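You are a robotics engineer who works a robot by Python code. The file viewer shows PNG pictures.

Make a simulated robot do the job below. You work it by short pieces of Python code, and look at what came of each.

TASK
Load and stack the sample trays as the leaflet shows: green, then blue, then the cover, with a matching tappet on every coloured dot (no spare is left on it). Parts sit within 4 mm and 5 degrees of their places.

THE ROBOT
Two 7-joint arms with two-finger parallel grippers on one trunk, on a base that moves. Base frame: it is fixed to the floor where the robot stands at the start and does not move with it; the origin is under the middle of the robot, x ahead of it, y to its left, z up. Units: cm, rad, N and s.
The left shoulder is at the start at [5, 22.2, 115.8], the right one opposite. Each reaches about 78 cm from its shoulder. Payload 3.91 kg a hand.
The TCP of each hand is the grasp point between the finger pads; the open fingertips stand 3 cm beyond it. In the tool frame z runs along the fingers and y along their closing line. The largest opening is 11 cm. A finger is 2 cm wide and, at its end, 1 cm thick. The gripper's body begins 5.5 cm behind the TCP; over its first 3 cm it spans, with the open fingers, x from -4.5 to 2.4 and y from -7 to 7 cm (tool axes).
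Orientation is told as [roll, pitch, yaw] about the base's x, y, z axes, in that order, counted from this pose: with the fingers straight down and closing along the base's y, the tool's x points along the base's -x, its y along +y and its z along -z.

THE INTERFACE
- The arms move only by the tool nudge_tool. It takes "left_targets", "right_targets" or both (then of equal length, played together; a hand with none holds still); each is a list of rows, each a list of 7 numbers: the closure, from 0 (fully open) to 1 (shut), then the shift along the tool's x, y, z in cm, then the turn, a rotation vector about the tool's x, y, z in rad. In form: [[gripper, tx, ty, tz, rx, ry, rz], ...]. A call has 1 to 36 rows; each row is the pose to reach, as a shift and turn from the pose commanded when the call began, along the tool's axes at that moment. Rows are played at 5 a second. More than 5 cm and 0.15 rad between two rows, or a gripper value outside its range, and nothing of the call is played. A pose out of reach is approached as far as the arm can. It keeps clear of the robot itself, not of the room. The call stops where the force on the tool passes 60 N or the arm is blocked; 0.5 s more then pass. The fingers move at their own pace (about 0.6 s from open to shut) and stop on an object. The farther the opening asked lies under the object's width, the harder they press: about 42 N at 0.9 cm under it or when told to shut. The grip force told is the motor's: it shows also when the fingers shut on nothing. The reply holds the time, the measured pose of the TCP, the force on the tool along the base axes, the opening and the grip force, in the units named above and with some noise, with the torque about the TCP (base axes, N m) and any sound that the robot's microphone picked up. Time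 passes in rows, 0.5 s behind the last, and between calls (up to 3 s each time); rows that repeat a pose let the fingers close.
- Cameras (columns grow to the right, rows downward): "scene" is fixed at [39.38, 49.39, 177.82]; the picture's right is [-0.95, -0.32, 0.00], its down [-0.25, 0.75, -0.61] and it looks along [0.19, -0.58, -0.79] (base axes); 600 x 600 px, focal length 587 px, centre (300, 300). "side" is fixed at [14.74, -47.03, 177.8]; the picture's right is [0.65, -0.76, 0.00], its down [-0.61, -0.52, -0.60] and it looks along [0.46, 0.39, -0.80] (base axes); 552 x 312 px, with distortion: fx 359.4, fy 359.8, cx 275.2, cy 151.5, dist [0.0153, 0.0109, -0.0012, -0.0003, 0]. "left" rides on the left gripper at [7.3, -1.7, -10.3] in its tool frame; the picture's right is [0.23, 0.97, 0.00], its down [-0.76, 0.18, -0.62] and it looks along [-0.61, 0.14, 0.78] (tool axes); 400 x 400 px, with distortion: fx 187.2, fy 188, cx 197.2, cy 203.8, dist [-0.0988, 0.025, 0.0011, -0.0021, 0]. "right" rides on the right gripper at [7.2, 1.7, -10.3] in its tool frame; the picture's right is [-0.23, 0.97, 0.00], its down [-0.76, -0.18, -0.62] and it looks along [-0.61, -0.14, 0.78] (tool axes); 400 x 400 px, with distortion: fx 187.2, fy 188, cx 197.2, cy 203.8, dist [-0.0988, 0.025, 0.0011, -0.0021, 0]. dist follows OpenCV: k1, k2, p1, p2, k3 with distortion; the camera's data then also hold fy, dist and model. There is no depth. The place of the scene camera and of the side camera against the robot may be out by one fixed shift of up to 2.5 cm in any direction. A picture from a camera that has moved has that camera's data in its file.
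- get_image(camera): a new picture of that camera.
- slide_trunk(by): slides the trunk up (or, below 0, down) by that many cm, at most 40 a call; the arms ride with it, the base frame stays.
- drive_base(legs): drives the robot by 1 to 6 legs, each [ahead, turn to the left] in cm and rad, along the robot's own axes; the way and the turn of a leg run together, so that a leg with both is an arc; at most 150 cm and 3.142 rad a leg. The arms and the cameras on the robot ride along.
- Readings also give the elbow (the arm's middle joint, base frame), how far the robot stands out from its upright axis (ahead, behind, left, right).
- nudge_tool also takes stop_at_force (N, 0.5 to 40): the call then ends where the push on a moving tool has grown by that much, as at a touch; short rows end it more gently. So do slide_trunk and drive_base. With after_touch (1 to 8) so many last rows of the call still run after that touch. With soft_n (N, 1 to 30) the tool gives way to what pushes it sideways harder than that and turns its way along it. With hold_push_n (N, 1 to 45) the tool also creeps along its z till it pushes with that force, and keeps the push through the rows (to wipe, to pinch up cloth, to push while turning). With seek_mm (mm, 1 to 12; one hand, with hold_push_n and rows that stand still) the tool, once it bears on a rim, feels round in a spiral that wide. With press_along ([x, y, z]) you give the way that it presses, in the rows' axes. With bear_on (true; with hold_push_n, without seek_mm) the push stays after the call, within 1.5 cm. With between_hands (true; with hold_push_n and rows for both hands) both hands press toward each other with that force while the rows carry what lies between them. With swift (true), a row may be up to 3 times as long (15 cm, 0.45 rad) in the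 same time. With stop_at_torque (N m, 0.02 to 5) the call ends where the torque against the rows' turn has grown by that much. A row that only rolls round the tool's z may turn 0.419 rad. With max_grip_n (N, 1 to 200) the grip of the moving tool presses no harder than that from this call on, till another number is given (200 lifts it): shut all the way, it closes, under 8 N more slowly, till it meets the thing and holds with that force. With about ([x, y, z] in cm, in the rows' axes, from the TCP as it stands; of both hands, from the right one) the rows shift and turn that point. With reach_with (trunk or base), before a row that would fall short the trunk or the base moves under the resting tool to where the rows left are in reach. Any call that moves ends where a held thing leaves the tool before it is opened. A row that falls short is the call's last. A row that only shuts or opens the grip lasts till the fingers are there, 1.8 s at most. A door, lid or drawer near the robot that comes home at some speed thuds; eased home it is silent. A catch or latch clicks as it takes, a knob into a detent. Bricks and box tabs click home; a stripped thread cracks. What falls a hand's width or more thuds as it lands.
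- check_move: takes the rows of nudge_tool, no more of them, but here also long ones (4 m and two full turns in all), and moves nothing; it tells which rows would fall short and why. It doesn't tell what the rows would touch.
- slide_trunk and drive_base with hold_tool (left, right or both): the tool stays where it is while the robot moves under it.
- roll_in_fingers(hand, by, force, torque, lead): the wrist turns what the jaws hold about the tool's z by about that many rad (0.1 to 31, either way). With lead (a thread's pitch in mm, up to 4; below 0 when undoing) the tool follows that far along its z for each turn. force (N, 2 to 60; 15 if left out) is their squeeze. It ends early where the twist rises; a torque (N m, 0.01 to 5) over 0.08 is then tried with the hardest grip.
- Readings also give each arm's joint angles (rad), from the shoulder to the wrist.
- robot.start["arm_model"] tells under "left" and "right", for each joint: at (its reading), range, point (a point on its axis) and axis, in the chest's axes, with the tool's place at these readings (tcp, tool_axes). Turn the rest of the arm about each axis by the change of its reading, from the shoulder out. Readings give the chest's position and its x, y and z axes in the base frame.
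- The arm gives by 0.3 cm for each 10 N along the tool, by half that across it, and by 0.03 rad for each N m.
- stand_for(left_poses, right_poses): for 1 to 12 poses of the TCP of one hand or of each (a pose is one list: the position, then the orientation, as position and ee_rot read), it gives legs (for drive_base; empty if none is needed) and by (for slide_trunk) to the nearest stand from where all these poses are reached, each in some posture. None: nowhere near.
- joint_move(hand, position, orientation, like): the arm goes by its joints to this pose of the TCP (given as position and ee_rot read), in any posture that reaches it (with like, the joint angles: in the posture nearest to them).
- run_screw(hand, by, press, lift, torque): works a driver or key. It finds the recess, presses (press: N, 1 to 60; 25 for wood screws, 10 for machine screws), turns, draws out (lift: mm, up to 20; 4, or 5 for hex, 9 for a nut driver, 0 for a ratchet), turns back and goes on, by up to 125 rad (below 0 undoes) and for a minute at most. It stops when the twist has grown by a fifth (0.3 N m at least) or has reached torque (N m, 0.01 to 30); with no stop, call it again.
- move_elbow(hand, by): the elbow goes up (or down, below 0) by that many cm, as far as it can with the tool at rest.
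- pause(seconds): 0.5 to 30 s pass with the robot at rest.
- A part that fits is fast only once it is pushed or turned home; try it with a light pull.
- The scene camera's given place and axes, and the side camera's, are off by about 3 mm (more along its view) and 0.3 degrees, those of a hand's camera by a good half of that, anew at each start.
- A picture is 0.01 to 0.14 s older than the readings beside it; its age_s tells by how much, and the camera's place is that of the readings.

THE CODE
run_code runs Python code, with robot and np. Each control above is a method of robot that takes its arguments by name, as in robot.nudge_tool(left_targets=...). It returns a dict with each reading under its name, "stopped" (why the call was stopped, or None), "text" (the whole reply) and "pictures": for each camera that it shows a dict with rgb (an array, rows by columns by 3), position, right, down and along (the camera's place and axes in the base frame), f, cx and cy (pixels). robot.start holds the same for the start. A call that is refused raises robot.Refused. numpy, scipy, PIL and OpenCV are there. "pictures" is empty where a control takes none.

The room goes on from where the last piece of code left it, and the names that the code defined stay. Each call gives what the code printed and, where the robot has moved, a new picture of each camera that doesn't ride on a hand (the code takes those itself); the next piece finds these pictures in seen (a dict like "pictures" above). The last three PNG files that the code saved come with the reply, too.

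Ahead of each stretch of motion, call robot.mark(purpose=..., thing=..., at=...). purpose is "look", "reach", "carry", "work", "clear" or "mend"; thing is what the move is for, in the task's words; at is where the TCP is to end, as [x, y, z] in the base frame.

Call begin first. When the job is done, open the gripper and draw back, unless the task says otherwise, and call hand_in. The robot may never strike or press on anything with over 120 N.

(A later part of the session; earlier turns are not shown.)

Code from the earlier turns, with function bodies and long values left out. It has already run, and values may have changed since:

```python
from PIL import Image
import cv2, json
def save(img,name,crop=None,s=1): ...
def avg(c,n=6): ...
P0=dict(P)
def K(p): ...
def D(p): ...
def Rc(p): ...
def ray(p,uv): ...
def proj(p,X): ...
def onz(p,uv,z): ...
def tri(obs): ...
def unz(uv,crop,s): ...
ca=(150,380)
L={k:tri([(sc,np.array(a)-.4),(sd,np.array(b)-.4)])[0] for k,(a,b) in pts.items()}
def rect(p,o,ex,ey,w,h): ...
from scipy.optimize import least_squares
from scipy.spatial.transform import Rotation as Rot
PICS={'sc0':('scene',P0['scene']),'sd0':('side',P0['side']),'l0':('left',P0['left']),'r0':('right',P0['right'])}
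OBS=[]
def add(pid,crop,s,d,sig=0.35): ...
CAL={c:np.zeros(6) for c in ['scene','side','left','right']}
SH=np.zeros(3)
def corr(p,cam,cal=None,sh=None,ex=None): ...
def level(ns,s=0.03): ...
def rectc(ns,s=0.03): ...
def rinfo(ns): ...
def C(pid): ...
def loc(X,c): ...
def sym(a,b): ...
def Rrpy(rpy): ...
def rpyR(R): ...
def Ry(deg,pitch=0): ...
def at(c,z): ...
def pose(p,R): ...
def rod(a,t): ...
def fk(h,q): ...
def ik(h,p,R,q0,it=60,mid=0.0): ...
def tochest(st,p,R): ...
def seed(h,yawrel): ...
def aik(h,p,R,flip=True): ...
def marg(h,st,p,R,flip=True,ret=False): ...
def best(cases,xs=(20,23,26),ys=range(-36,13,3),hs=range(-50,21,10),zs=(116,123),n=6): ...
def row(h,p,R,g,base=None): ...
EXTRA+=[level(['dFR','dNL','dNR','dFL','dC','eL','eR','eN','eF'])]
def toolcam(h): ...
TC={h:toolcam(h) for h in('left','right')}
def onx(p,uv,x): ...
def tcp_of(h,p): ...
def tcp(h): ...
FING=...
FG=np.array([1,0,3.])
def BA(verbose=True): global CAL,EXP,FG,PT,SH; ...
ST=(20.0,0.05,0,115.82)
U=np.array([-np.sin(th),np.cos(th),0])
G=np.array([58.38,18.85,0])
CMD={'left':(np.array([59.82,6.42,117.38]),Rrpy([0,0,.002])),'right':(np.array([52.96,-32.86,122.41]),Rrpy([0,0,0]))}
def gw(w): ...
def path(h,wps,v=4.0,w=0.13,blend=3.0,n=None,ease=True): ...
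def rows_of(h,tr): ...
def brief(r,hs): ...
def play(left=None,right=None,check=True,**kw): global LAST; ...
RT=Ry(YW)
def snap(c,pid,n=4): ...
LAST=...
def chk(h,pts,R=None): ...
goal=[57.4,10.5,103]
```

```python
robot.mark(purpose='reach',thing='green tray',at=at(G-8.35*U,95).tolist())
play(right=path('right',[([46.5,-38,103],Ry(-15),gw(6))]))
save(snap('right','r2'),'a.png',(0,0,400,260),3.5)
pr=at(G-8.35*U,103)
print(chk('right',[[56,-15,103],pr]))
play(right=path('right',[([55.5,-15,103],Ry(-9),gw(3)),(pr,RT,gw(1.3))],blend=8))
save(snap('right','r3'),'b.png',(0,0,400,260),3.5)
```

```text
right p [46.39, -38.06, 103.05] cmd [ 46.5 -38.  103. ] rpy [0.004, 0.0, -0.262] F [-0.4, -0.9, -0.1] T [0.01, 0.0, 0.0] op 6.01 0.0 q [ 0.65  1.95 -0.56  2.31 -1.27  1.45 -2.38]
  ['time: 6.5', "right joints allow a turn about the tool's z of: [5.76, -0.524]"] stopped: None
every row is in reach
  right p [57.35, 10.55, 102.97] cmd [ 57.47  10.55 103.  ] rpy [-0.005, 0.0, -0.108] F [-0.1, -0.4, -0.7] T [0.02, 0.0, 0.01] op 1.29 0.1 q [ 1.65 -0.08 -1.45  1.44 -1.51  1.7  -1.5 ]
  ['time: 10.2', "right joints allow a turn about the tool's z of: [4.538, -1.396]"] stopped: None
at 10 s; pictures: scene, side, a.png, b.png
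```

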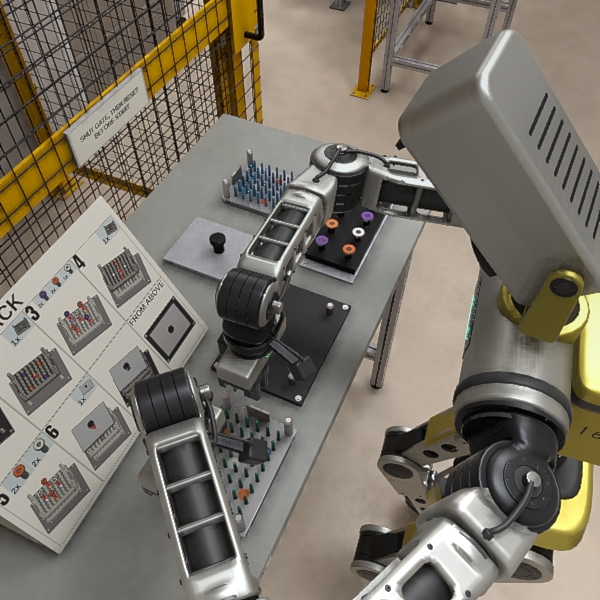

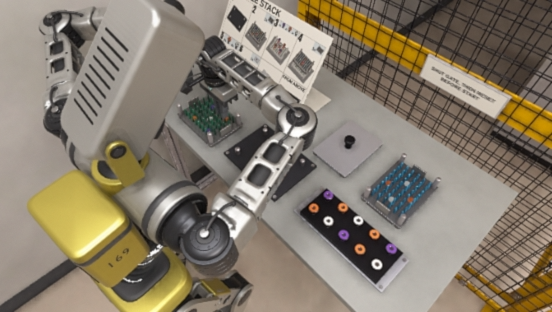

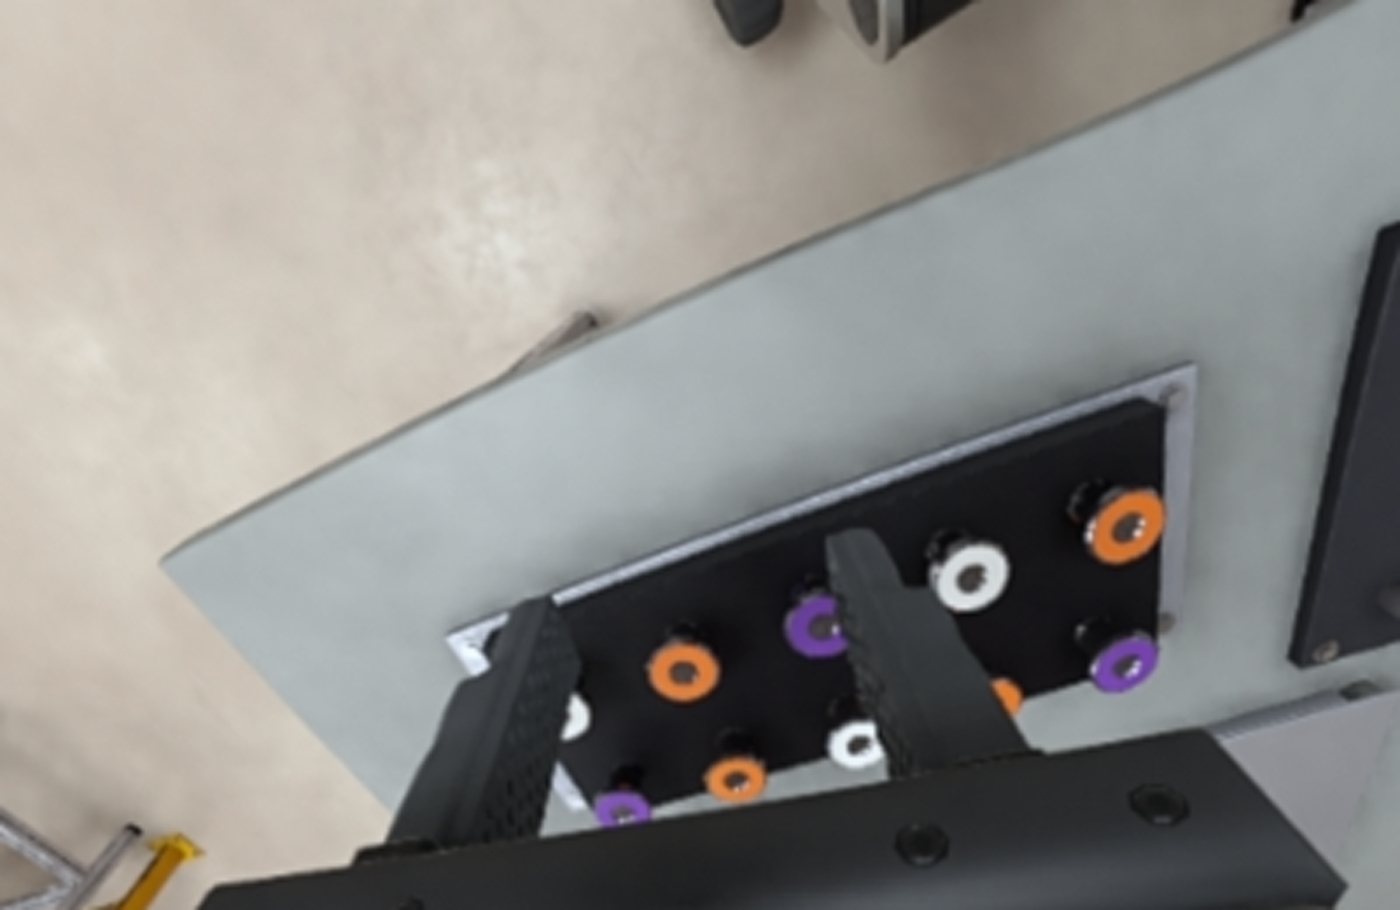

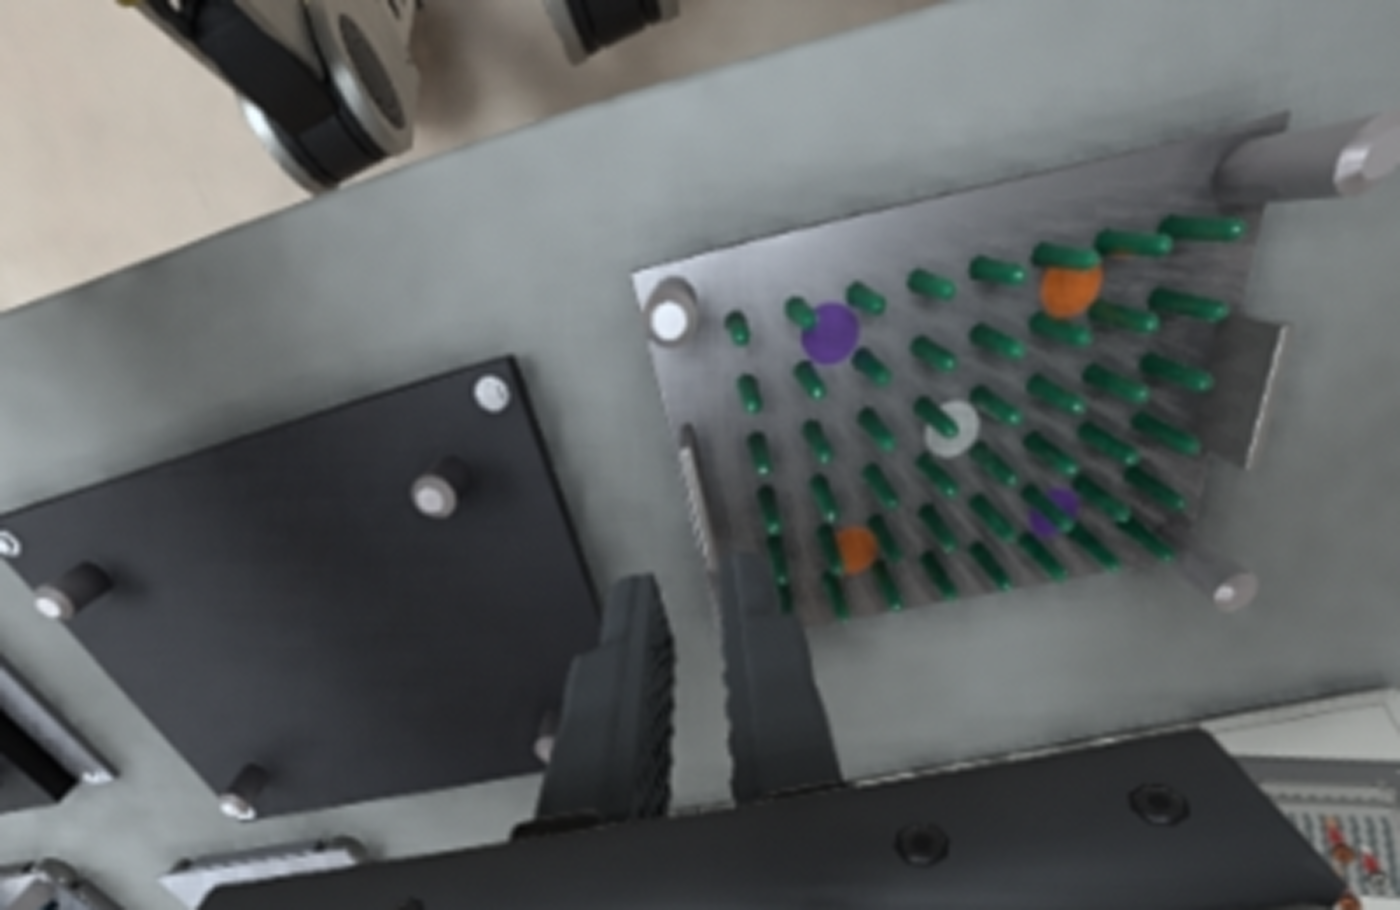

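```python
add('l2',(0,0),3.5,{'g2':(90,163),'g3':(726,313),'g1':(193,561),'dNR':(355,279),'dNL':(577,324),'dC':(463,412),'dFR':(365,491),'dFL':(549,527),'pFL':(28,570),'sFL':(137,602),
  'tRN':(156,315),'tRF':(184,444),'tLN':(708,429),'tLF':(684,545),'cNR':(163,125),'cNL':(758,273),'k_NR':(212,226),'k_NL':(664,326)},0.45)
add('r3',(0,0),3.5,{'g2':(669,321),'g4':(1237,591),'dNR':(830,333),'dNL':(1071,288),'dC':(951,429),'dFR':(853,550),'dFL':(1054,513),'pNL':(432,497),'sNL':(491,394),'pNR':(49,606),'pFR':(236,806),
  'tRN':(686,447),'tRF':(711,571),'tLN':(1285,325),'tLF':(1248,469),'cNR':(632,273),'cNL':(1290,111),'k_NR':(739,337),'k_NL':(1237,229)},0.4)
add('r2',(0,0),3.5,{'N3':(683,672),'N2':(822,626),'N1':(970,577),'N0':(1126,526),'F0':(1124,663),'F3':(735,779),'F2':(859,744),'sNR':(1325,651)},0.4)
add('sc0',ca,6,{'tRF':(582,149),'tRN':(719,205),'tLN':(398,799),'tLF':(250,735),'cNR':(881,303),'k_NR':(770,308),'k_NL':(535,763)},0.5)
FING+=[('left',(1,-1),1.3,unz((667,558),(0,0),3.5)),('left',(1,1),1.3,unz((729,575),(0,0),3.5)),('right',(1,-1),1.3,unz((655,574),(0,0),3.5)),('right',(1,1),1.3,unz((720,556),(0,0),3.5))]
EXTRA+=[level(['tRN','tRF','tLN','tLF'],.05)]
EXS=np.array([.05,.05,.05,.0012,.0012,.0012])
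def BA(verbose=True):
    global CAL,SH,PT,EXP,FG
    names=sorted({o[1] for o in OBS}); hp=[k for k,v in PICS.items() if v[0] in('left','right') and any(o[0]==k for o in OBS)]
    X0=[]
    for n in names:
        if n in PT: X0.append(PT[n]);continue
        ob=[(corr(PICS[o[0]][1],PICS[o[0]][0]),o[2]) for o in OBS if o[1]==n]
        X0.append(tri(ob)[0] if len(ob)>1 else onz(ob[0][0],ob[0][1],93)[0])
    cams=['scene','side','left','right']
    by={k:[o for o in OBS if o[0]==k] for k in PICS}
    def un(x):
        cal={c:x[6*i:6*i+6] for i,c in enumerate(cams)}; sh=x[24:27];fg=x[27:30]
        ex={k:x[30+6*i:36+6*i] for i,k in enumerate(hp)}
        pt=dict(zip(names,x[30+6*len(hp):].reshape(-1,3))); return cal,sh,ex,pt,fg
    def res(x,pr=False):
        cal,sh,ex,pt,fg=un(x); r=[]
        for k,ob in by.items():
            if not ob: continue
            q=corr(PICS[k][1],PICS[k][0],cal,sh,ex.get(k))
            e=proj(q,[pt[o[1]] for o in ob])-np.array([o[2] for o in ob])
            if pr: print(k,'rms %.2f'%np.sqrt((e**2).mean()),[(o[1],ee.round(1)) for o,ee in zip(ob,e) if np.abs(ee).max()>2*o[3]],ex[k][:3] if k in ex else '')
            r.append((e/np.array([o[3] for o in ob])[:,None]).ravel())
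        for h in('left','right'):
            F=[f for f in FING if f[0]==h]
            e=proj(corr(TC[h],h,cal),[[f[1][0]*fg[0],f[1][1]*(f[2]/2+fg[1]),fg[2]] for f in F])-np.array([f[3] for f in F])
            if pr: print('fing',h,e.round(1).tolist())
            r.append(e.ravel()/0.5)
        r.append((fg-[1,0,3])/[.05,.15,.15])
        for c in cams:
            s=1 if c in('scene','side') else .55
            r.append(cal[c]/(s*np.array([.3,.3,.45,.005,.005,.005])))
        r.append(sh/1.5)
        for k in hp: r.append(ex[k]/EXS/(1 if 'tcp' in PICS[k][1] else 1.4))
        for f in EXTRA: r.append(np.ravel(f(pt)))
        r.append((np.array([pt[n] for n in names])-np.array(X0)).ravel()/30)
        return np.concatenate(r)
    x0=np.r_[np.concatenate([CAL[c] for c in cams]),SH,FG,np.zeros(6*len(hp)),np.ravel(X0)]
    s=least_squares(res,x0,x_scale='jac',loss='soft_l1',f_scale=2,max_nfev=15)
    CAL,SH,EXP,PT,FG=un(s.x)
    if verbose:
        res(s.x,True); print('shift',SH,'finger',FG)
        for c in cams: print(c,CAL[c][:3],np.degrees(CAL[c][3:]))
BA()
for ns in (['g1','g2','g3','g4'],['b1','b2','b3','b4'],['pFL','pFR','pNR','pNL'],['dFR','dNR','dNL','dFL']): rinfo(ns)
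G=np.mean([PT['g%d'%i] for i in (1,2,3,4)],0)
for k in ['tRN','tRF','tLN','tLF','cNR','cNL','k_NR','k_NL','dC','dNR','dNL','dFR','dFL']: print(k,loc(PT[k],G)[0])
def hand_at(pid):
    h=PICS[pid][0];q=C(pid);t=corr(TC[h],h);R=Rc(q).T@Rc(t);return q['position']-R@t['position'],R
for k in('l2','r3'): p,R=hand_at(k);print(k,p,loc(p,G),np.degrees(rpyR(R)),CMD[PICS[k][0]][0])
```

```text
sc0 rms 0.27 [] 
sd0 rms 0.37 [('dC', array([-1. ,  0.5]))] 
l0 rms 0.33 [] [-0.02  0.04 -0.06]
r0 rms 0.26 [('sNL', array([-0.9, -0.5]))] [ 0.02 -0.04  0.01]
l1 rms 0.41 [('g3', array([-0.2,  0.9])), ('dFL', array([ 0.6, -1.2]))] [-0.03  0.13 -0.05]
r1 rms 0.40 [('sNR', array([-1.5,  0.7])), ('sNL', array([-1.3, -0.1]))] [ 0.06 -0.1   0.07]
l2 rms 0.36 [] [-0.   -0.02  0.06]
r2 rms 28.02 [('F0', array([-0.8,  0.4])), ('sNR', array([  21.8, -109.9]))] [-0.03  0.06 -0.16]
r3 rms 0.35 [('dNL', array([-0. , -1.1]))] [-0.   -0.05  0.05]
fing left [[0.2, 0.3], [0.3, -0.7], [0.2, 0.1], [-0.1, 0.6], [-0.5, -0.0], [0.2, -0.9]]
fing right [[0.0, 0.3], [0.2, 0.8], [0.0, -0.0], [0.0, -0.5], [-0.2, -0.6], [-0.2, 0.5]]
shift [-1.11  0.05 -0.95] finger [0.96 0.08 2.95]
scene [-0.1   0.14  0.31] [-0.21 -0.3   0.06]
side [-0.04  0.02 -0.52] [ 0.19 -0.08  0.01]
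left [0.03 0.03 0.05] [ 0.31 -0.19  0.02]
right [-0.16  0.05  0.25] [ 0.07 -0.18  0.  ]
['g1', 'g2', 'g3', 'g4'] c [58.6  18.97 95.33] sides 10.90 16.00 ang 173.78 83.80
['b1', 'b2', 'b3', 'b4'] c [ 74.07 -40.37  95.33] sides 10.93 15.92 ang -96.32 173.69
['pFL', 'pFR', 'pNR', 'pNL'] c [59.27 -5.8  93.04] sides 15.95 10.91 ang -96.20 173.81
['dFR', 'dNR', 'dNL', 'dFL'] c [58.66 19.03 91.17] sides 7.23 7.17 ang 173.69 83.65
tRN [-1.93 -8.37 93.82]
tRF [ 2.03 -8.44 93.79]
tLN [-1.98  8.4  93.83]
tLF [ 2.03  8.51 93.8 ]
cNR [-6.39 -8.94 90.89]
cNL [-6.44  9.02 91.13]
k_NR [-4.47 -6.33 93.78]
k_NL [-4.53  6.41 93.96]
dC [ 0.05  0.07 91.15]
dNR [-3.56 -3.53 91.16]
dNL [-3.57  3.66 91.17]
dFR [ 3.65 -3.52 91.17]
dFL [ 3.68  3.63 91.17]
l2 [ 59.25  27.13 104.95] [[ -0.24   8.18 104.95]] [-0.03 -0.06 -6.37] [ 59.29  27.15 105.  ]
r3 [ 57.41  10.61 102.94] [[ -0.27  -8.44 102.94]] [-0.32  0.04 -6.21] [ 57.47  10.55 103.  ]
at 10 s; pictures: none, as the robot has not moved
```

```python
OBS[:]=[(o[0],'sFR',o[2],o[3]) if (o[0]=='r2' and o[1]=='sNR') else o for o in OBS]
BA(False);BA()
for ns in (['g1','g2','g3','g4'],['b1','b2','b3','b4'],['pFL','pFR','pNR','pNL'],['dFR','dNR','dNL','dFL']): rinfo(ns)
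G=np.mean([PT['g%d'%i] for i in (1,2,3,4)],0)
for k in ['tRN','tRF','tLN','tLF','cNR','cNL','k_NR','k_NL','dC','dNR','dNL','dFR','dFL']: print(k,loc(PT[k],G)[0])
for k in('l2','r3'): p,R=hand_at(k);print(k,p,loc(p,G),np.degrees(rpyR(R)),CMD[PICS[k][0]][0])
print(PT['N0'],PT['F4'],PT['knob'])
save(PICS['r2'][1],'a.png',(255,125,345,205),12)
```

```text
sc0 rms 0.25 [] 
sd0 rms 0.34 [] 
l0 rms 0.27 [] [ 0.01  0.05 -0.04]
r0 rms 0.16 [] [ 0.   -0.04 -0.05]
l1 rms 0.39 [('g3', array([-0.3,  0.8])), ('dFL', array([ 0.6, -1.3]))] [-0.01  0.1  -0.05]
r1 rms 0.22 [] [ 0.04 -0.05 -0.03]
l2 rms 0.34 [] [-0.03 -0.01  0.05]
r2 rms 0.14 [] [0.02 0.02 0.03]
r3 rms 0.35 [('g2', array([-0.8, -0.3])), ('dNL', array([ 0.1, -1.1]))] [-0.01 -0.04  0.01]
fing left [[0.2, 0.4], [0.3, -0.6], [0.2, 0.0], [-0.1, 0.5], [-0.5, -0.0], [0.2, -0.9]]
fing right [[0.0, 0.2], [0.2, 0.8], [-0.0, 0.0], [0.0, -0.4], [-0.3, -0.6], [-0.2, 0.5]]
shift [-1.17 -0.02 -1.05] finger [0.96 0.08 2.95]
scene [-0.09  0.17  0.34] [-0.25 -0.27 -0.01]
side [-0.02  0.   -0.58] [ 0.11 -0.04 -0.02]
left [0.05 0.02 0.04] [ 0.36 -0.12 -0.01]
right [-0.14  0.04  0.25] [ 0.08 -0.12 -0.03]
['g1', 'g2', 'g3', 'g4'] c [58.57 18.95 95.42] sides 10.87 15.96 ang 173.72 83.74
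['b1', 'b2', 'b3', 'b4'] c [ 73.99 -40.33  95.41] sides 10.92 15.90 ang -96.37 173.64
['pFL', 'pFR', 'pNR', 'pNL'] c [59.21 -5.76 93.15] sides 15.91 10.89 ang -96.26 173.73
['dFR', 'dNR', 'dNL', 'dFL'] c [58.62 19.   91.28] sides 7.21 7.15 ang 173.62 83.59
tRN [-1.94 -8.35 93.92]
tRF [ 2.01 -8.42 93.89]
tLN [-1.96  8.38 93.92]
tLF [ 2.03  8.48 93.89]
cNR [-6.38 -8.91 91.  ]
cNL [-6.41  9.   91.22]
k_NR [-4.47 -6.31 93.88]
k_NL [-4.51  6.39 94.05]
dC [ 0.05  0.07 91.27]
dNR [-3.56 -3.52 91.28]
dNL [-3.56  3.65 91.28]
dFR [ 3.64 -3.51 91.28]
dFL [ 3.67  3.62 91.28]
l2 [ 59.25  27.09 104.96] [[ -0.21   8.17 104.96]] [-0.06 -0.07 -6.37] [ 59.29  27.15 105.  ]
r3 [ 57.4   10.6  102.98] [[ -0.26  -8.42 102.98]] [-0.32  0.04 -6.22] [ 57.47  10.55 103.  ]
[ 53.14 -26.15  94.35] [ 56.48 -46.68  94.34] [ 77.79 -20.72  94.74]
at 10 s; pictures: a.png
```

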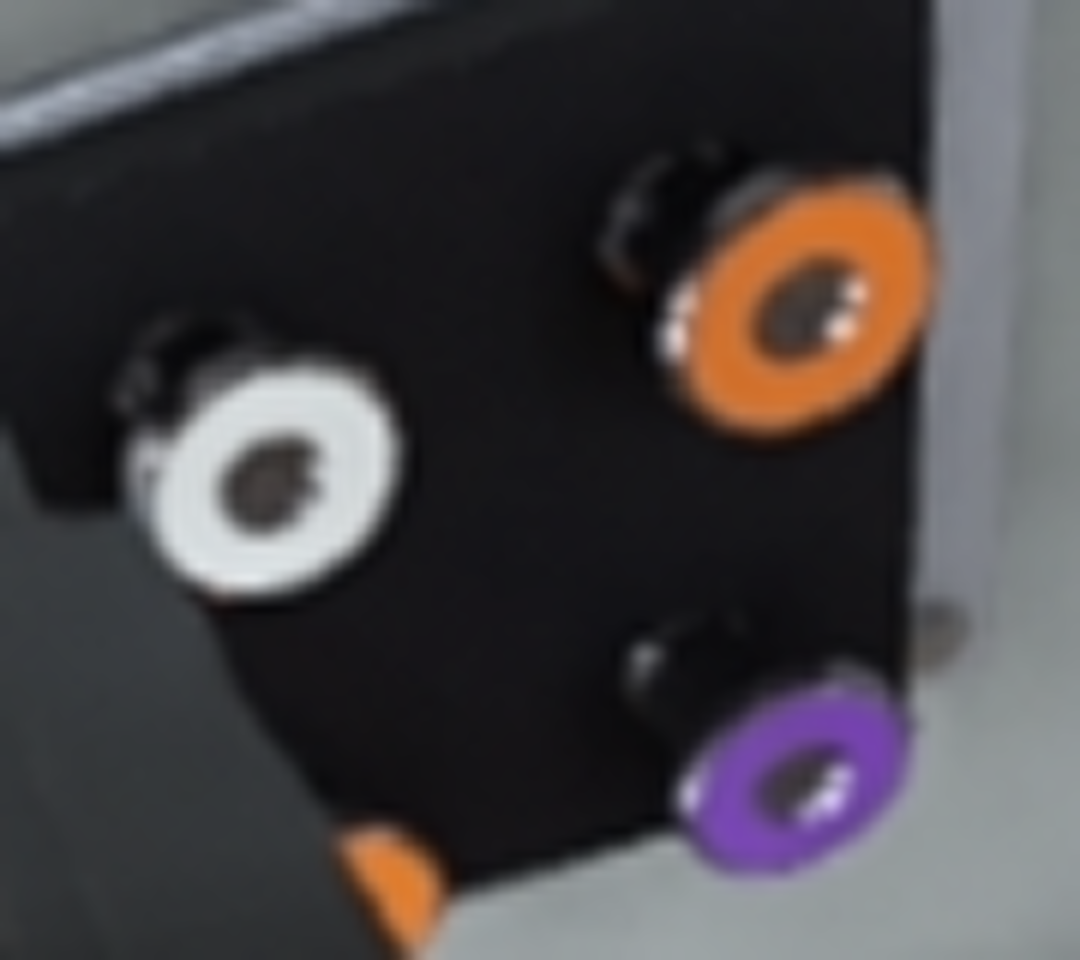

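```python
G=np.array([58.59,18.97,0]);S=np.mean([PT[k] for k in('pFL','pFR','pNL','pNR')],0)*[1,1,0]
robot.mark(purpose='reach',thing='green tray',at=at(G+8.4*U,95).tolist())
play(left=path('left',[(at(G+8.42*U,97.6),RT,gw(1.0))],n=5),right=path('right',[(at(G-8.42*U,97.6),RT,gw(1.0))],n=5))
def mark_img(p,X,crop,s,name,cam=None):
    im=cv2.resize(np.ascontiguousarray(p['rgb'][crop[1]:crop[3],crop[0]:crop[2]]),None,fx=s,fy=s,interpolation=cv2.INTER_CUBIC)
    for uv in proj(cam or p,X):
        c=(uv-np.array(crop[:2])+.5)*s-.5;cv2.drawMarker(im,(int(round(c[0])),int(round(c[1]))),(255,0,0),cv2.MARKER_CROSS,12,1)
    Image.fromarray(im).save(name)
snap('left','l3');snap('right','r4')
ks=['tRN','tRF','tLN','tLF','g1','g2','g3','g4','k_NR','k_NL','dC','dNR','dNL','dFR','dFL']
mark_img(PICS['l3'][1],[PT[k] for k in ks],(120,90,270,230),6,'a.png',C('l3'))
mark_img(PICS['r4'][1],[PT[k] for k in ks],(125,90,275,230),6,'b.png',C('r4'))
```

```text
left p [59.46, 27.28, 97.56] cmd [59.51 27.34 97.6 ] rpy [-0.002, 0.002, -0.11] F [-0.9, 0.3, 0.5] T [0.01, 0.0, -0.02] op 1.02 0.0 q [ 1.7   1.12 -1.7   2.   -1.52  1.54 -2.38]
  right p [57.71, 10.65, 97.64] cmd [57.67 10.6  97.6 ] rpy [0.002, 0.004, -0.11] F [0.5, -0.2, -0.4] T [-0.02, 0.01, 0.02] op 0.96 0.0 q [ 1.56 -0.07 -1.52  1.46 -1.59  1.61 -1.5 ]
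  ['time: 11.9', "left joints allow a turn about the tool's z of: [0.524, -5.236]", "right joints allow a turn about the tool's z of: [4.538, -1.396]"] stopped: None
at 12 s; pictures: scene, side, a.png, b.png
```

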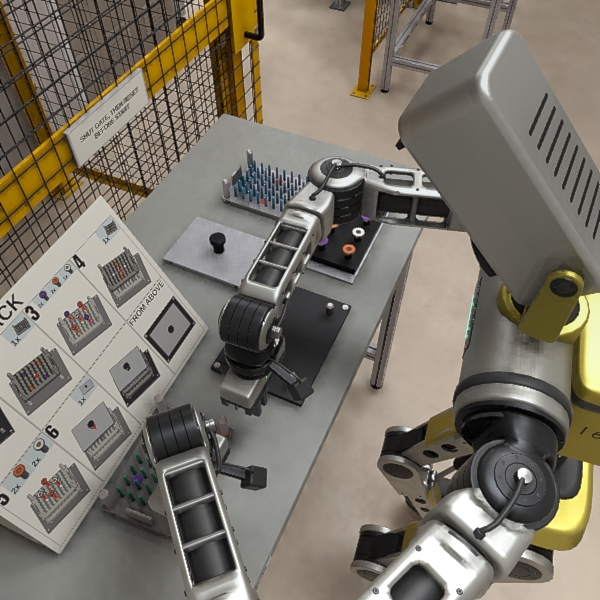

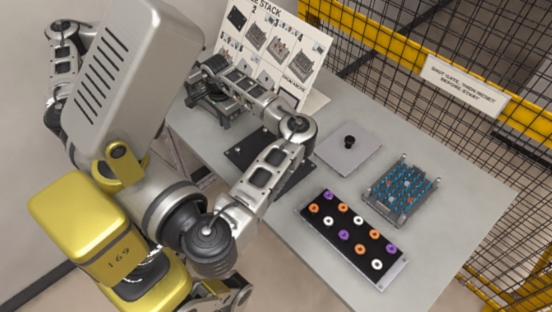

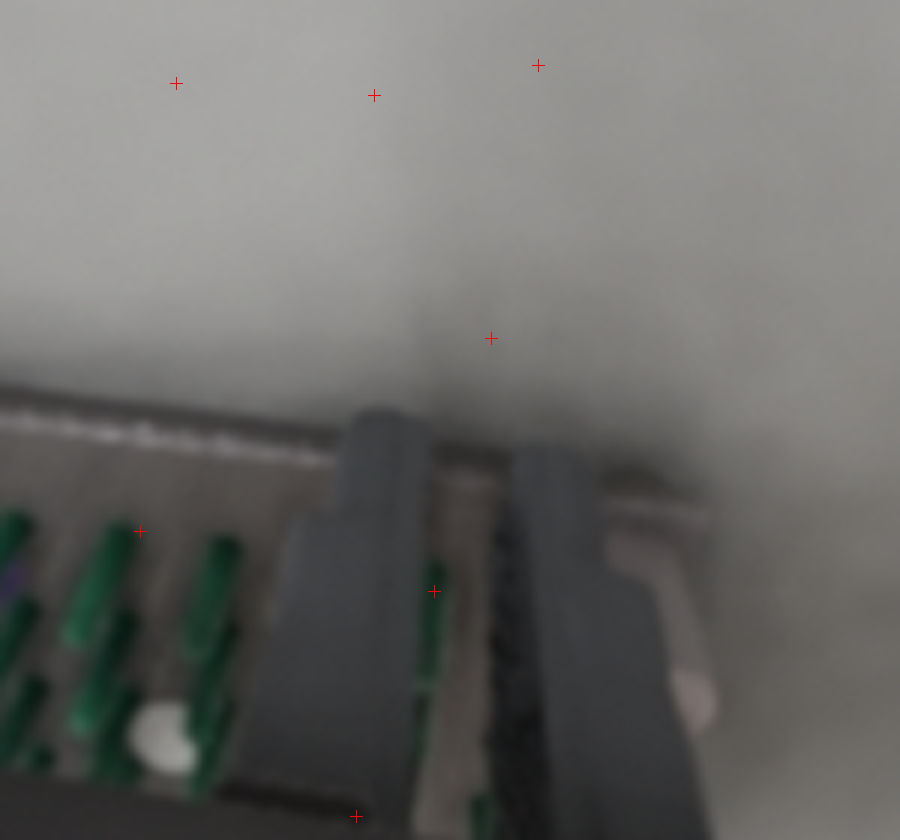

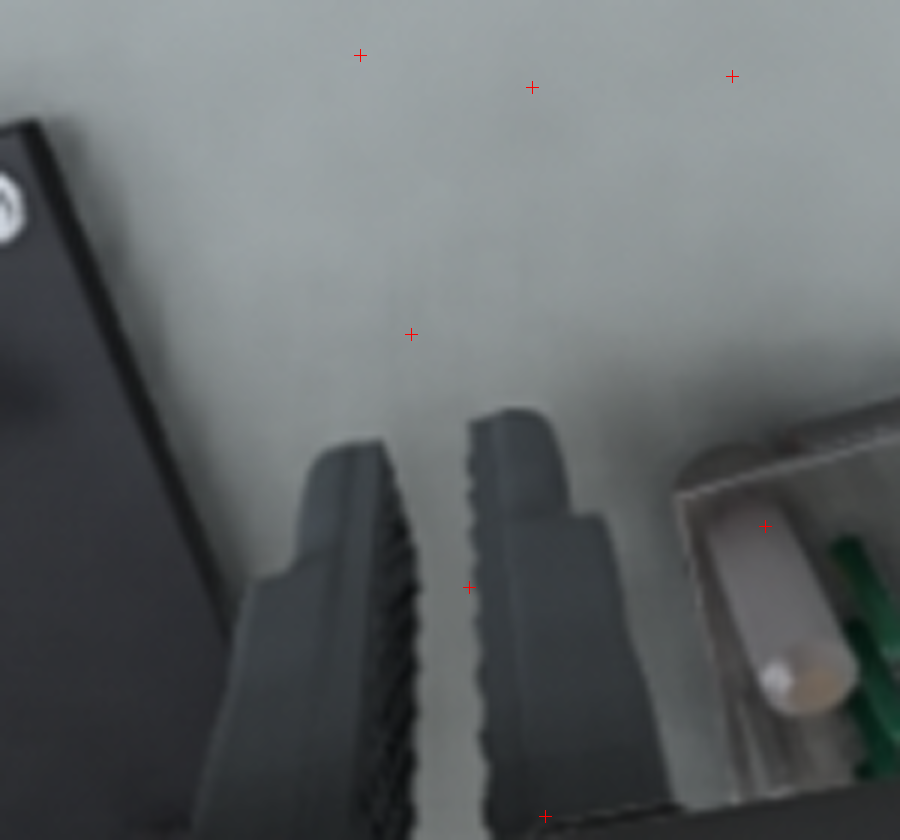

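```python
print(LAST['text'])
save(PICS['l3'][1],'a.png',(0,60,400,280),3.5)
save(PICS['r4'][1],'b.png',(0,60,400,280),3.5)
snap('scene','sc1');snap('side','sd1')
save(PICS['sc1'][1],'c.png',(60,380,300,580),5)
```

```text
time: 11.9
left_position: [59.46, 27.28, 97.56]
left_ee_rot: [-0.002, 0.002, -0.11]
left_force: [-0.9, 0.3, 0.5]
left_ft_torque: [0.01, 0.0, -0.02]
left_opening: 1.02
left_finger_force: 0.0
left_joint angles: [1.703, 1.121, -1.703, 2.002, -1.522, 1.536, -2.375]
left_elbow: [39.67, 48.09, 117.59]
right_position: [57.71, 10.65, 97.64]
right_ee_rot: [0.002, 0.004, -0.11]
right_force: [0.5, -0.2, -0.4]
right_ft_torque: [-0.02, 0.01, 0.02]
right_opening: 0.96
right_finger_force: 0.0
right_joint angles: [1.555, -0.072, -1.525, 1.459, -1.588, 1.611, -1.504]
right_elbow: [54.21, -18.16, 115.33]
left joints allow a turn about the tool's z of: [0.524, -5.236]
right joints allow a turn about the tool's z of: [4.538, -1.396]
trunk travel left (down, up): [-40.0, 8.2]
robot x, y, heading: [19.78, -0.06, -0.002]
stands out: [44.4, 29.3, 54.6, 29.3]
chest position: [19.92, -0.01, 115.78]
chest axes: [[1.0, 0.0, 0.0], [0.0, 1.0, 0.0], [0.0, 0.0, 1.0]]
at 12 s; pictures: a.png, b.png, c.png
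```

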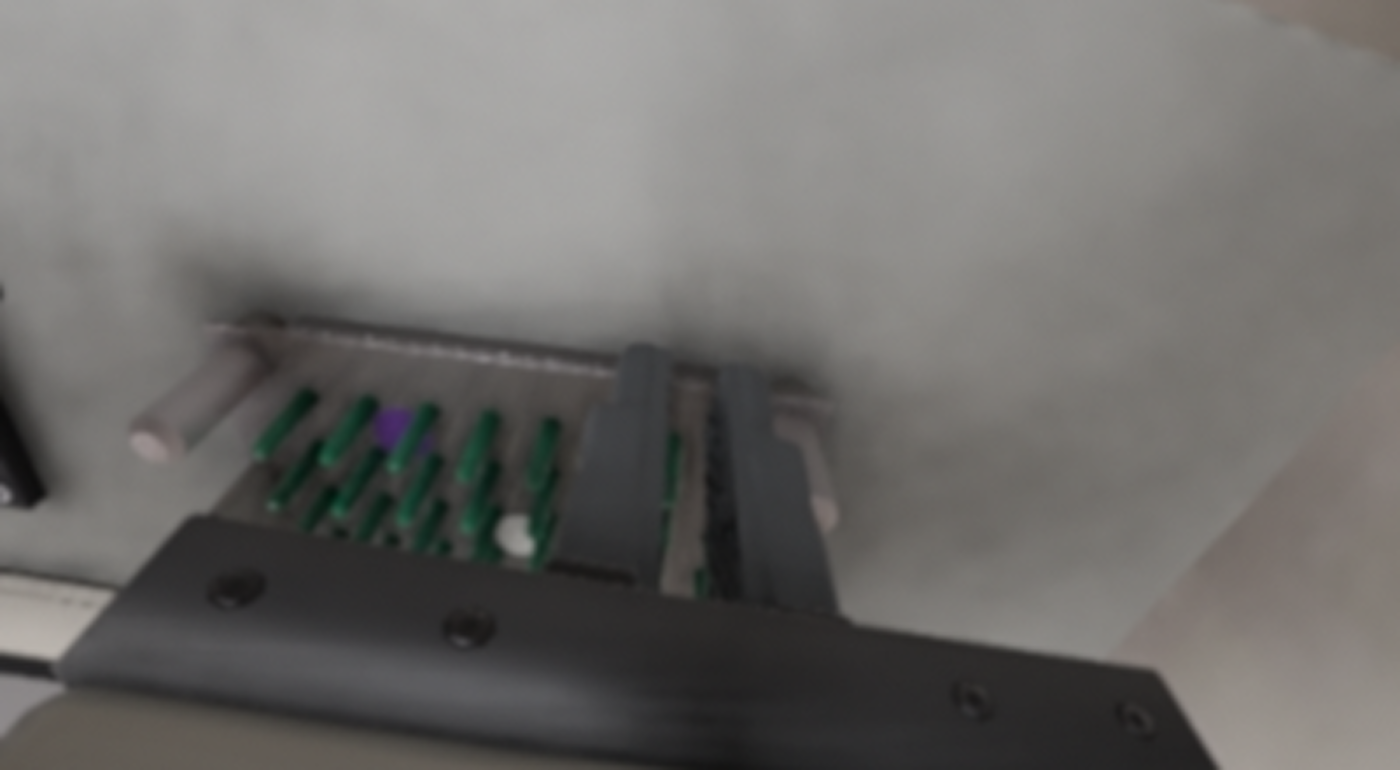

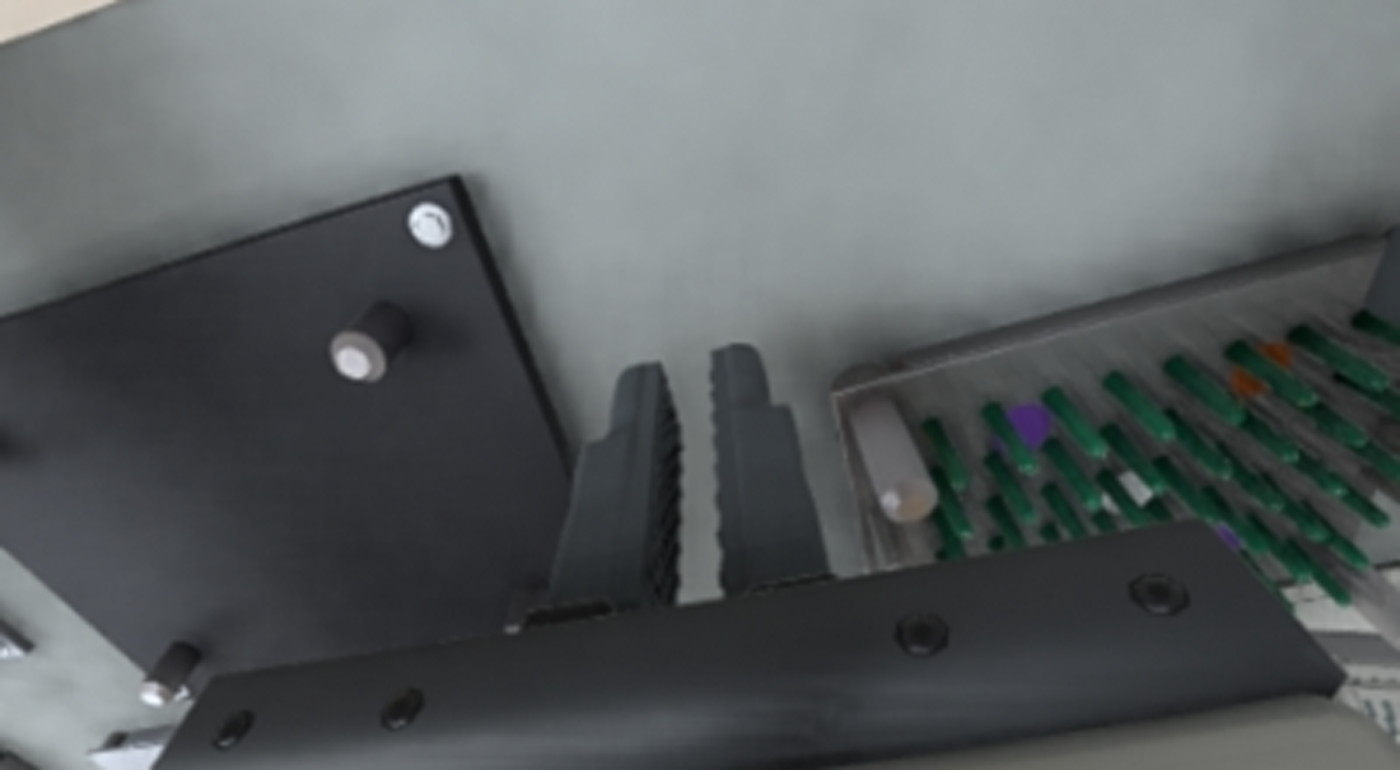

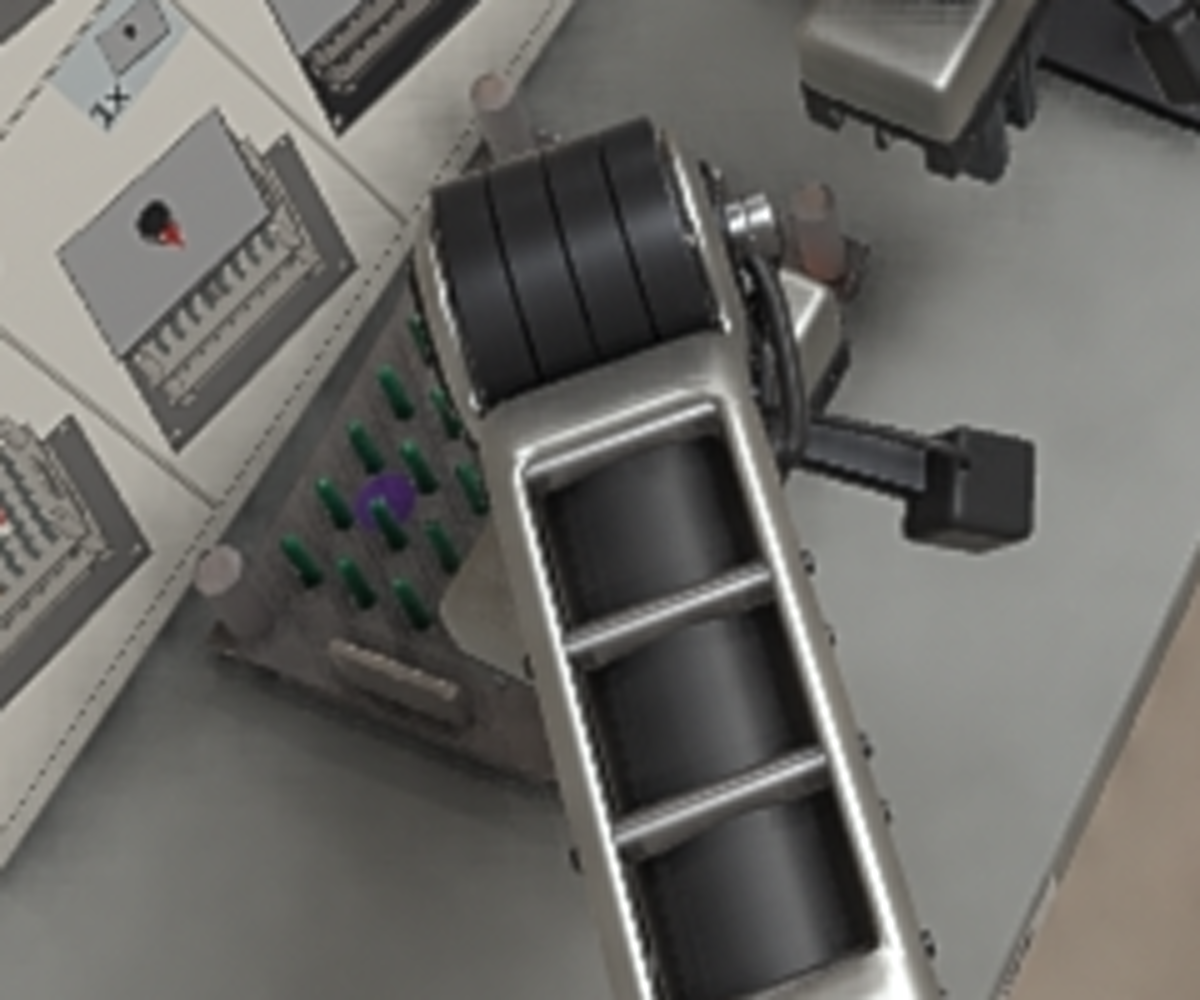

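```python
def fitpose(obs,x0,free6=False,pr=True):
    # obs: (camera, local xyz (v,u,z), uv); pose x,y,yaw[,dz,roll,pitch]
    def W(x,L_):
        R=Rot.from_euler('xyz',[x[4],x[5],x[2]] if free6 else [0,0,x[2]],degrees=True).as_matrix()
        return R@np.array(L_,float)+[x[0],x[1],x[3] if len(x)>3 else 0]
    f=lambda x:np.concatenate([proj(c,W(x,L_))[0]-uv for c,L_,uv in obs])
    s=least_squares(f,x0)
    if pr: print('pose',s.x,'res',s.fun.reshape(-1,2).round(1).tolist())
    return s.x
PV,PU=5.45,7.96
hp=95.42-91.28
sc1,l3,r4=C('sc1'),C('l3'),C('r4')
ob=[(sc1,(PV,-PU,hp),unz((490,88),(60,380),5)),(sc1,(-PV,-PU,hp),unz((815,198),(60,380),5)),(sc1,(PV,PU,hp),unz((219,570),(60,380),5)),(sc1,(3.6,3.6,0),unz((386,503),(60,380),5)),
(l3,(-PV,-PU,hp),unz((148,444),(0,60),3.5)),(l3,(-3.6,-3.6,0),unz((403,432),(0,60),3.5)),(l3,(0,0,0),unz((521,535),(0,60),3.5)),(l3,(-6.4,-8.95,0),unz((207,327),(0,60),3.5)),(l3,(-6.4,8.95,0),unz((832,404),(0,60),3.5)),
(r4,(-PV,-PU,hp),unz((908,506),(0,60),3.5)),(r4,(-3.6,-3.6,0),unz((1023,427),(0,60),3.5)),(r4,(-6.4,-8.95,0),unz((834,393),(0,60),3.5))]
x=fitpose(ob,[67,21,-8,91.28]);x6=fitpose(ob,[67,21,-8,91.28,0,0],True)
print('leaflet',{k:v+SH for k,v in L.items()})
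d=np.abs(PICS['sc1'][1]['rgb'].astype(int)-P0['scene']['rgb']).sum(2).clip(0,255).astype(np.uint8)
save(d,'a.png',None,1.5)
mark_img(PICS['r4'][1],[PT[k] for k in('pNL','sNL','pFR','pNR')],(0,60,200,280),4,'b.png',r4)
```

```text
pose [67.34 22.54 -1.48 91.31] res [[0.5, 0.6], [-0.0, 0.4], [0.0, 0.3], [0.4, 0.3], [1.2, 0.3], [-0.5, 0.9], [0.2, 0.5], [-2.1, 0.9], [-0.6, 0.4], [0.5, -1.8], [-0.2, -0.2], [-0.2, 0.2]]
pose [67.3  22.58 -1.08 91.37  0.99  0.29] res [[0.4, 0.9], [-0.0, 0.1], [0.1, 0.1], [0.5, 0.6], [0.9, 0.3], [-0.5, 0.9], [0.4, 0.6], [-1.7, 0.8], [0.0, 0.8], [-0.4, -1.6], [-0.0, -0.3], [-0.3, 0.1]]
leaflet {'br': array([73.16, -2.86, 90.24]), 'bl': array([77.16, 39.  , 89.97]), 'tr': array([ 87.86,  -4.32, 116.28])}
at 12 s; pictures: a.png, b.png
```

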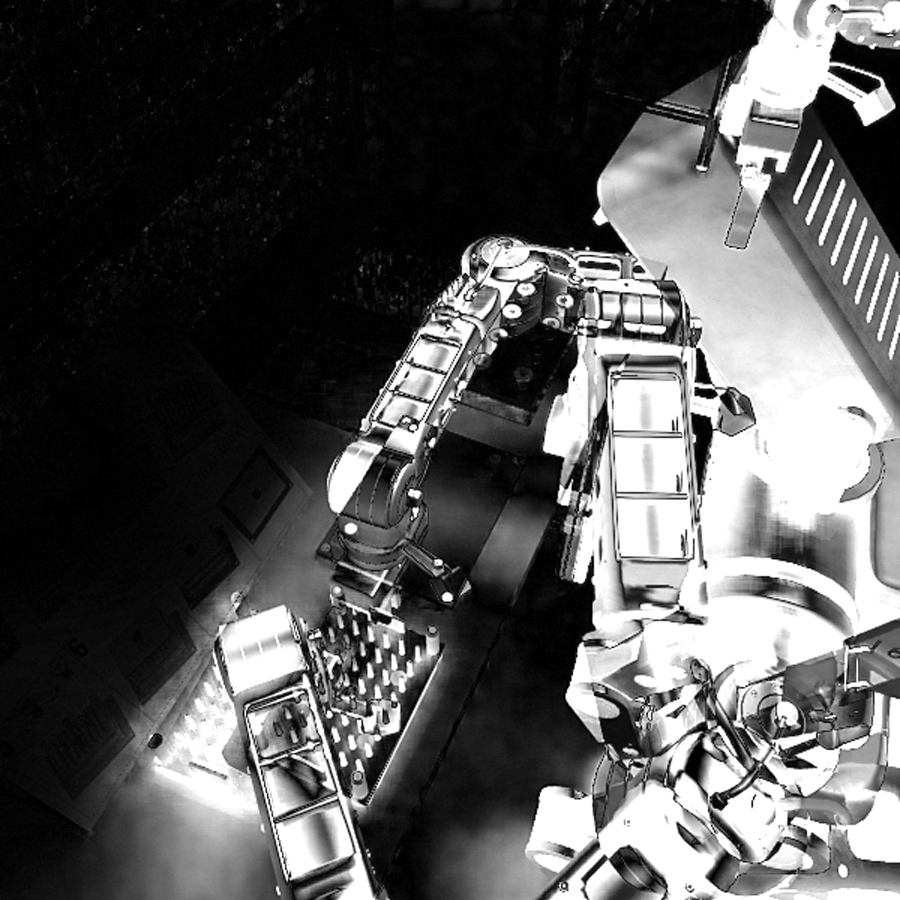

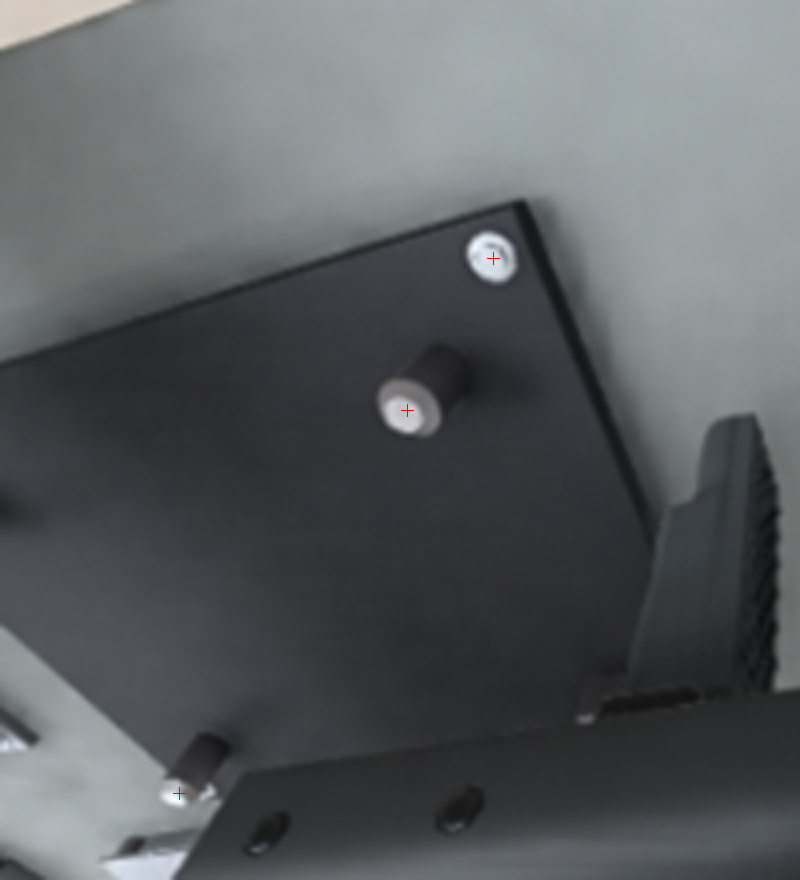

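```python
G2=np.array([67.33,22.56,0]);Y2=-1.4
def axes(y): t=np.radians(y);return np.array([np.cos(t),np.sin(t),0]),np.array([-np.sin(t),np.cos(t),0])
V2,U2=axes(Y2)
Ls=[at(G2+8.4*U2,100),at(G2+8.4*U2,95),at(G2+8.4*U2,100)];Rs=[p-16.8*U2 for p in Ls]
for pitch in (0,-8):
    print(robot.check_move(left_targets=[row('left',p,Ry(Y2,pitch),.9) for p in Ls],right_targets=[row('right',p,Ry(Y2,pitch),.9) for p in Rs])['text'])
    for p in Rs[:2]: print(marg('right',ST,p,Ry(Y2,pitch),ret=True))
    print(marg('left',ST,Ls[1],Ry(Y2,pitch),ret=True))
```

```text
every row is in reach
(np.float64(0.07271921223417938), array([ 1.64, -0.33, -1.57,  0.78, -1.51,  1.61, -2.01]), array([ 32., -11.,   2.]))
(np.float64(0.07485691556496771), array([ 1.51, -0.33, -1.54,  0.78, -1.64,  1.56, -2.01]), array([ 33., -11.,  -1.]))
(np.float64(0.45657806569772674), array([ 1.63,  0.99, -1.71,  1.61, -1.54,  1.48, -2.55]), array([23., 46.,  1.]))
every row is in reach
(np.float64(0.13019510864925327), array([ 1.65, -0.27, -1.58,  0.96, -1.62,  1.55, -1.88]), array([ 33., -12.,   2.]))
(np.float64(0.13136113051892623), array([ 1.52, -0.27, -1.57,  0.96, -1.76,  1.51, -1.88]), array([ 33., -12.,  -2.]))
(np.float64(0.5237377506016339), array([ 1.77,  1.05, -1.89,  1.74, -1.59,  1.29, -2.48]), array([21., 47.,  3.]))
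at 12 s; pictures: scene, side
```

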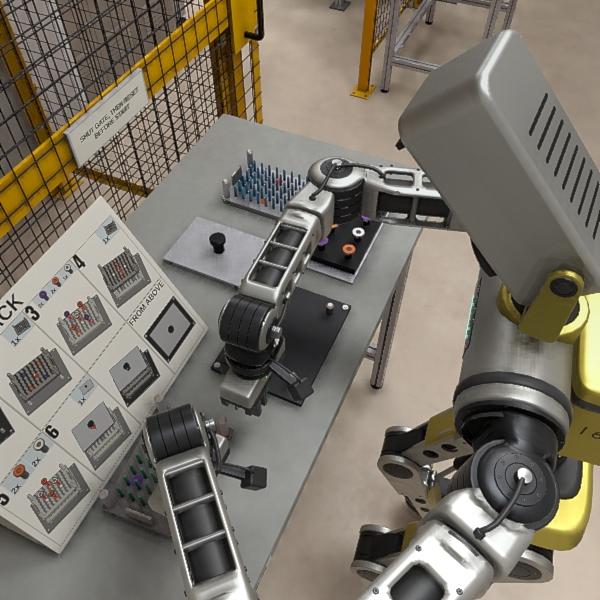

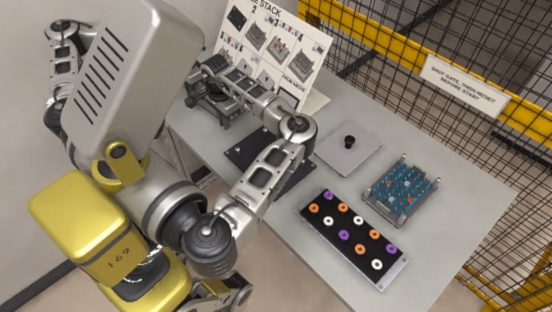

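```python
R2=Ry(Y2);g1=gw(1.0)
robot.mark(purpose='mend',thing='green tray',at=at(G2+8.4*U2,97.8).tolist())
tr={}
for h,s in(('left',1),('right',-1)):
    e=G2+s*8.4*U2
    tr[h]=path(h,[(at(CMD[h][0],100.3),RT,g1),(at(e,100.3),R2,g1),(at(e,97.8),R2,g1)],blend=2,n=9)
play(**tr)
snap('left','l4');snap('right','r5')
def Wd(x,L_): return Rot.from_euler('z',x[2],degrees=True).apply(np.array(L_,float))+[x[0],x[1],x[3]]
ht=93.9-91.28
MODEL=[(a*PV,b*PU,hp) for a in(1,-1) for b in(1,-1)]+[(a*2,b*8.4,ht) for a in(1,-1) for b in(1,-1)]+[(a*3.6,b*3.6,0) for a in(1,-1) for b in(1,-1)]+[(0,0,0),(-6.4,8.95,0),(-6.4,-8.95,0)]
x=[67.33,22.56,Y2,91.28]
mark_img(PICS['l4'][1],Wd(x,MODEL),(60,70,270,230),5.5,'a.png',C('l4'))
mark_img(PICS['r5'][1],Wd(x,MODEL),(135,70,345,230),5.5,'b.png',C('r5'))
```

```text
left p [67.58, 31.02, 97.75] cmd [67.54 30.96 97.8 ] rpy [0.0, -0.005, -0.025] F [0.0, -0.7, -0.6] T [-0.03, -0.03, 0.01] op 1.02 0.0 q [ 1.67  0.99 -1.69  1.61 -1.52  1.53 -2.55]
  right p [67.09, 14.14, 97.86] cmd [67.12 14.16 97.8 ] rpy [0.002, -0.002, -0.025] F [-0.5, 0.5, -0.7] T [0.0, 0.01, 0.0] op 0.96 0.1 q [ 1.57 -0.33 -1.54  0.79 -1.6   1.59 -2.  ]
  ['time: 14.2', "left joints allow a turn about the tool's z of: [0.349, -5.585]", "right joints allow a turn about the tool's z of: [4.887, -0.873]"] stopped: None
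at 14 s; pictures: scene, side, a.png, b.png
```

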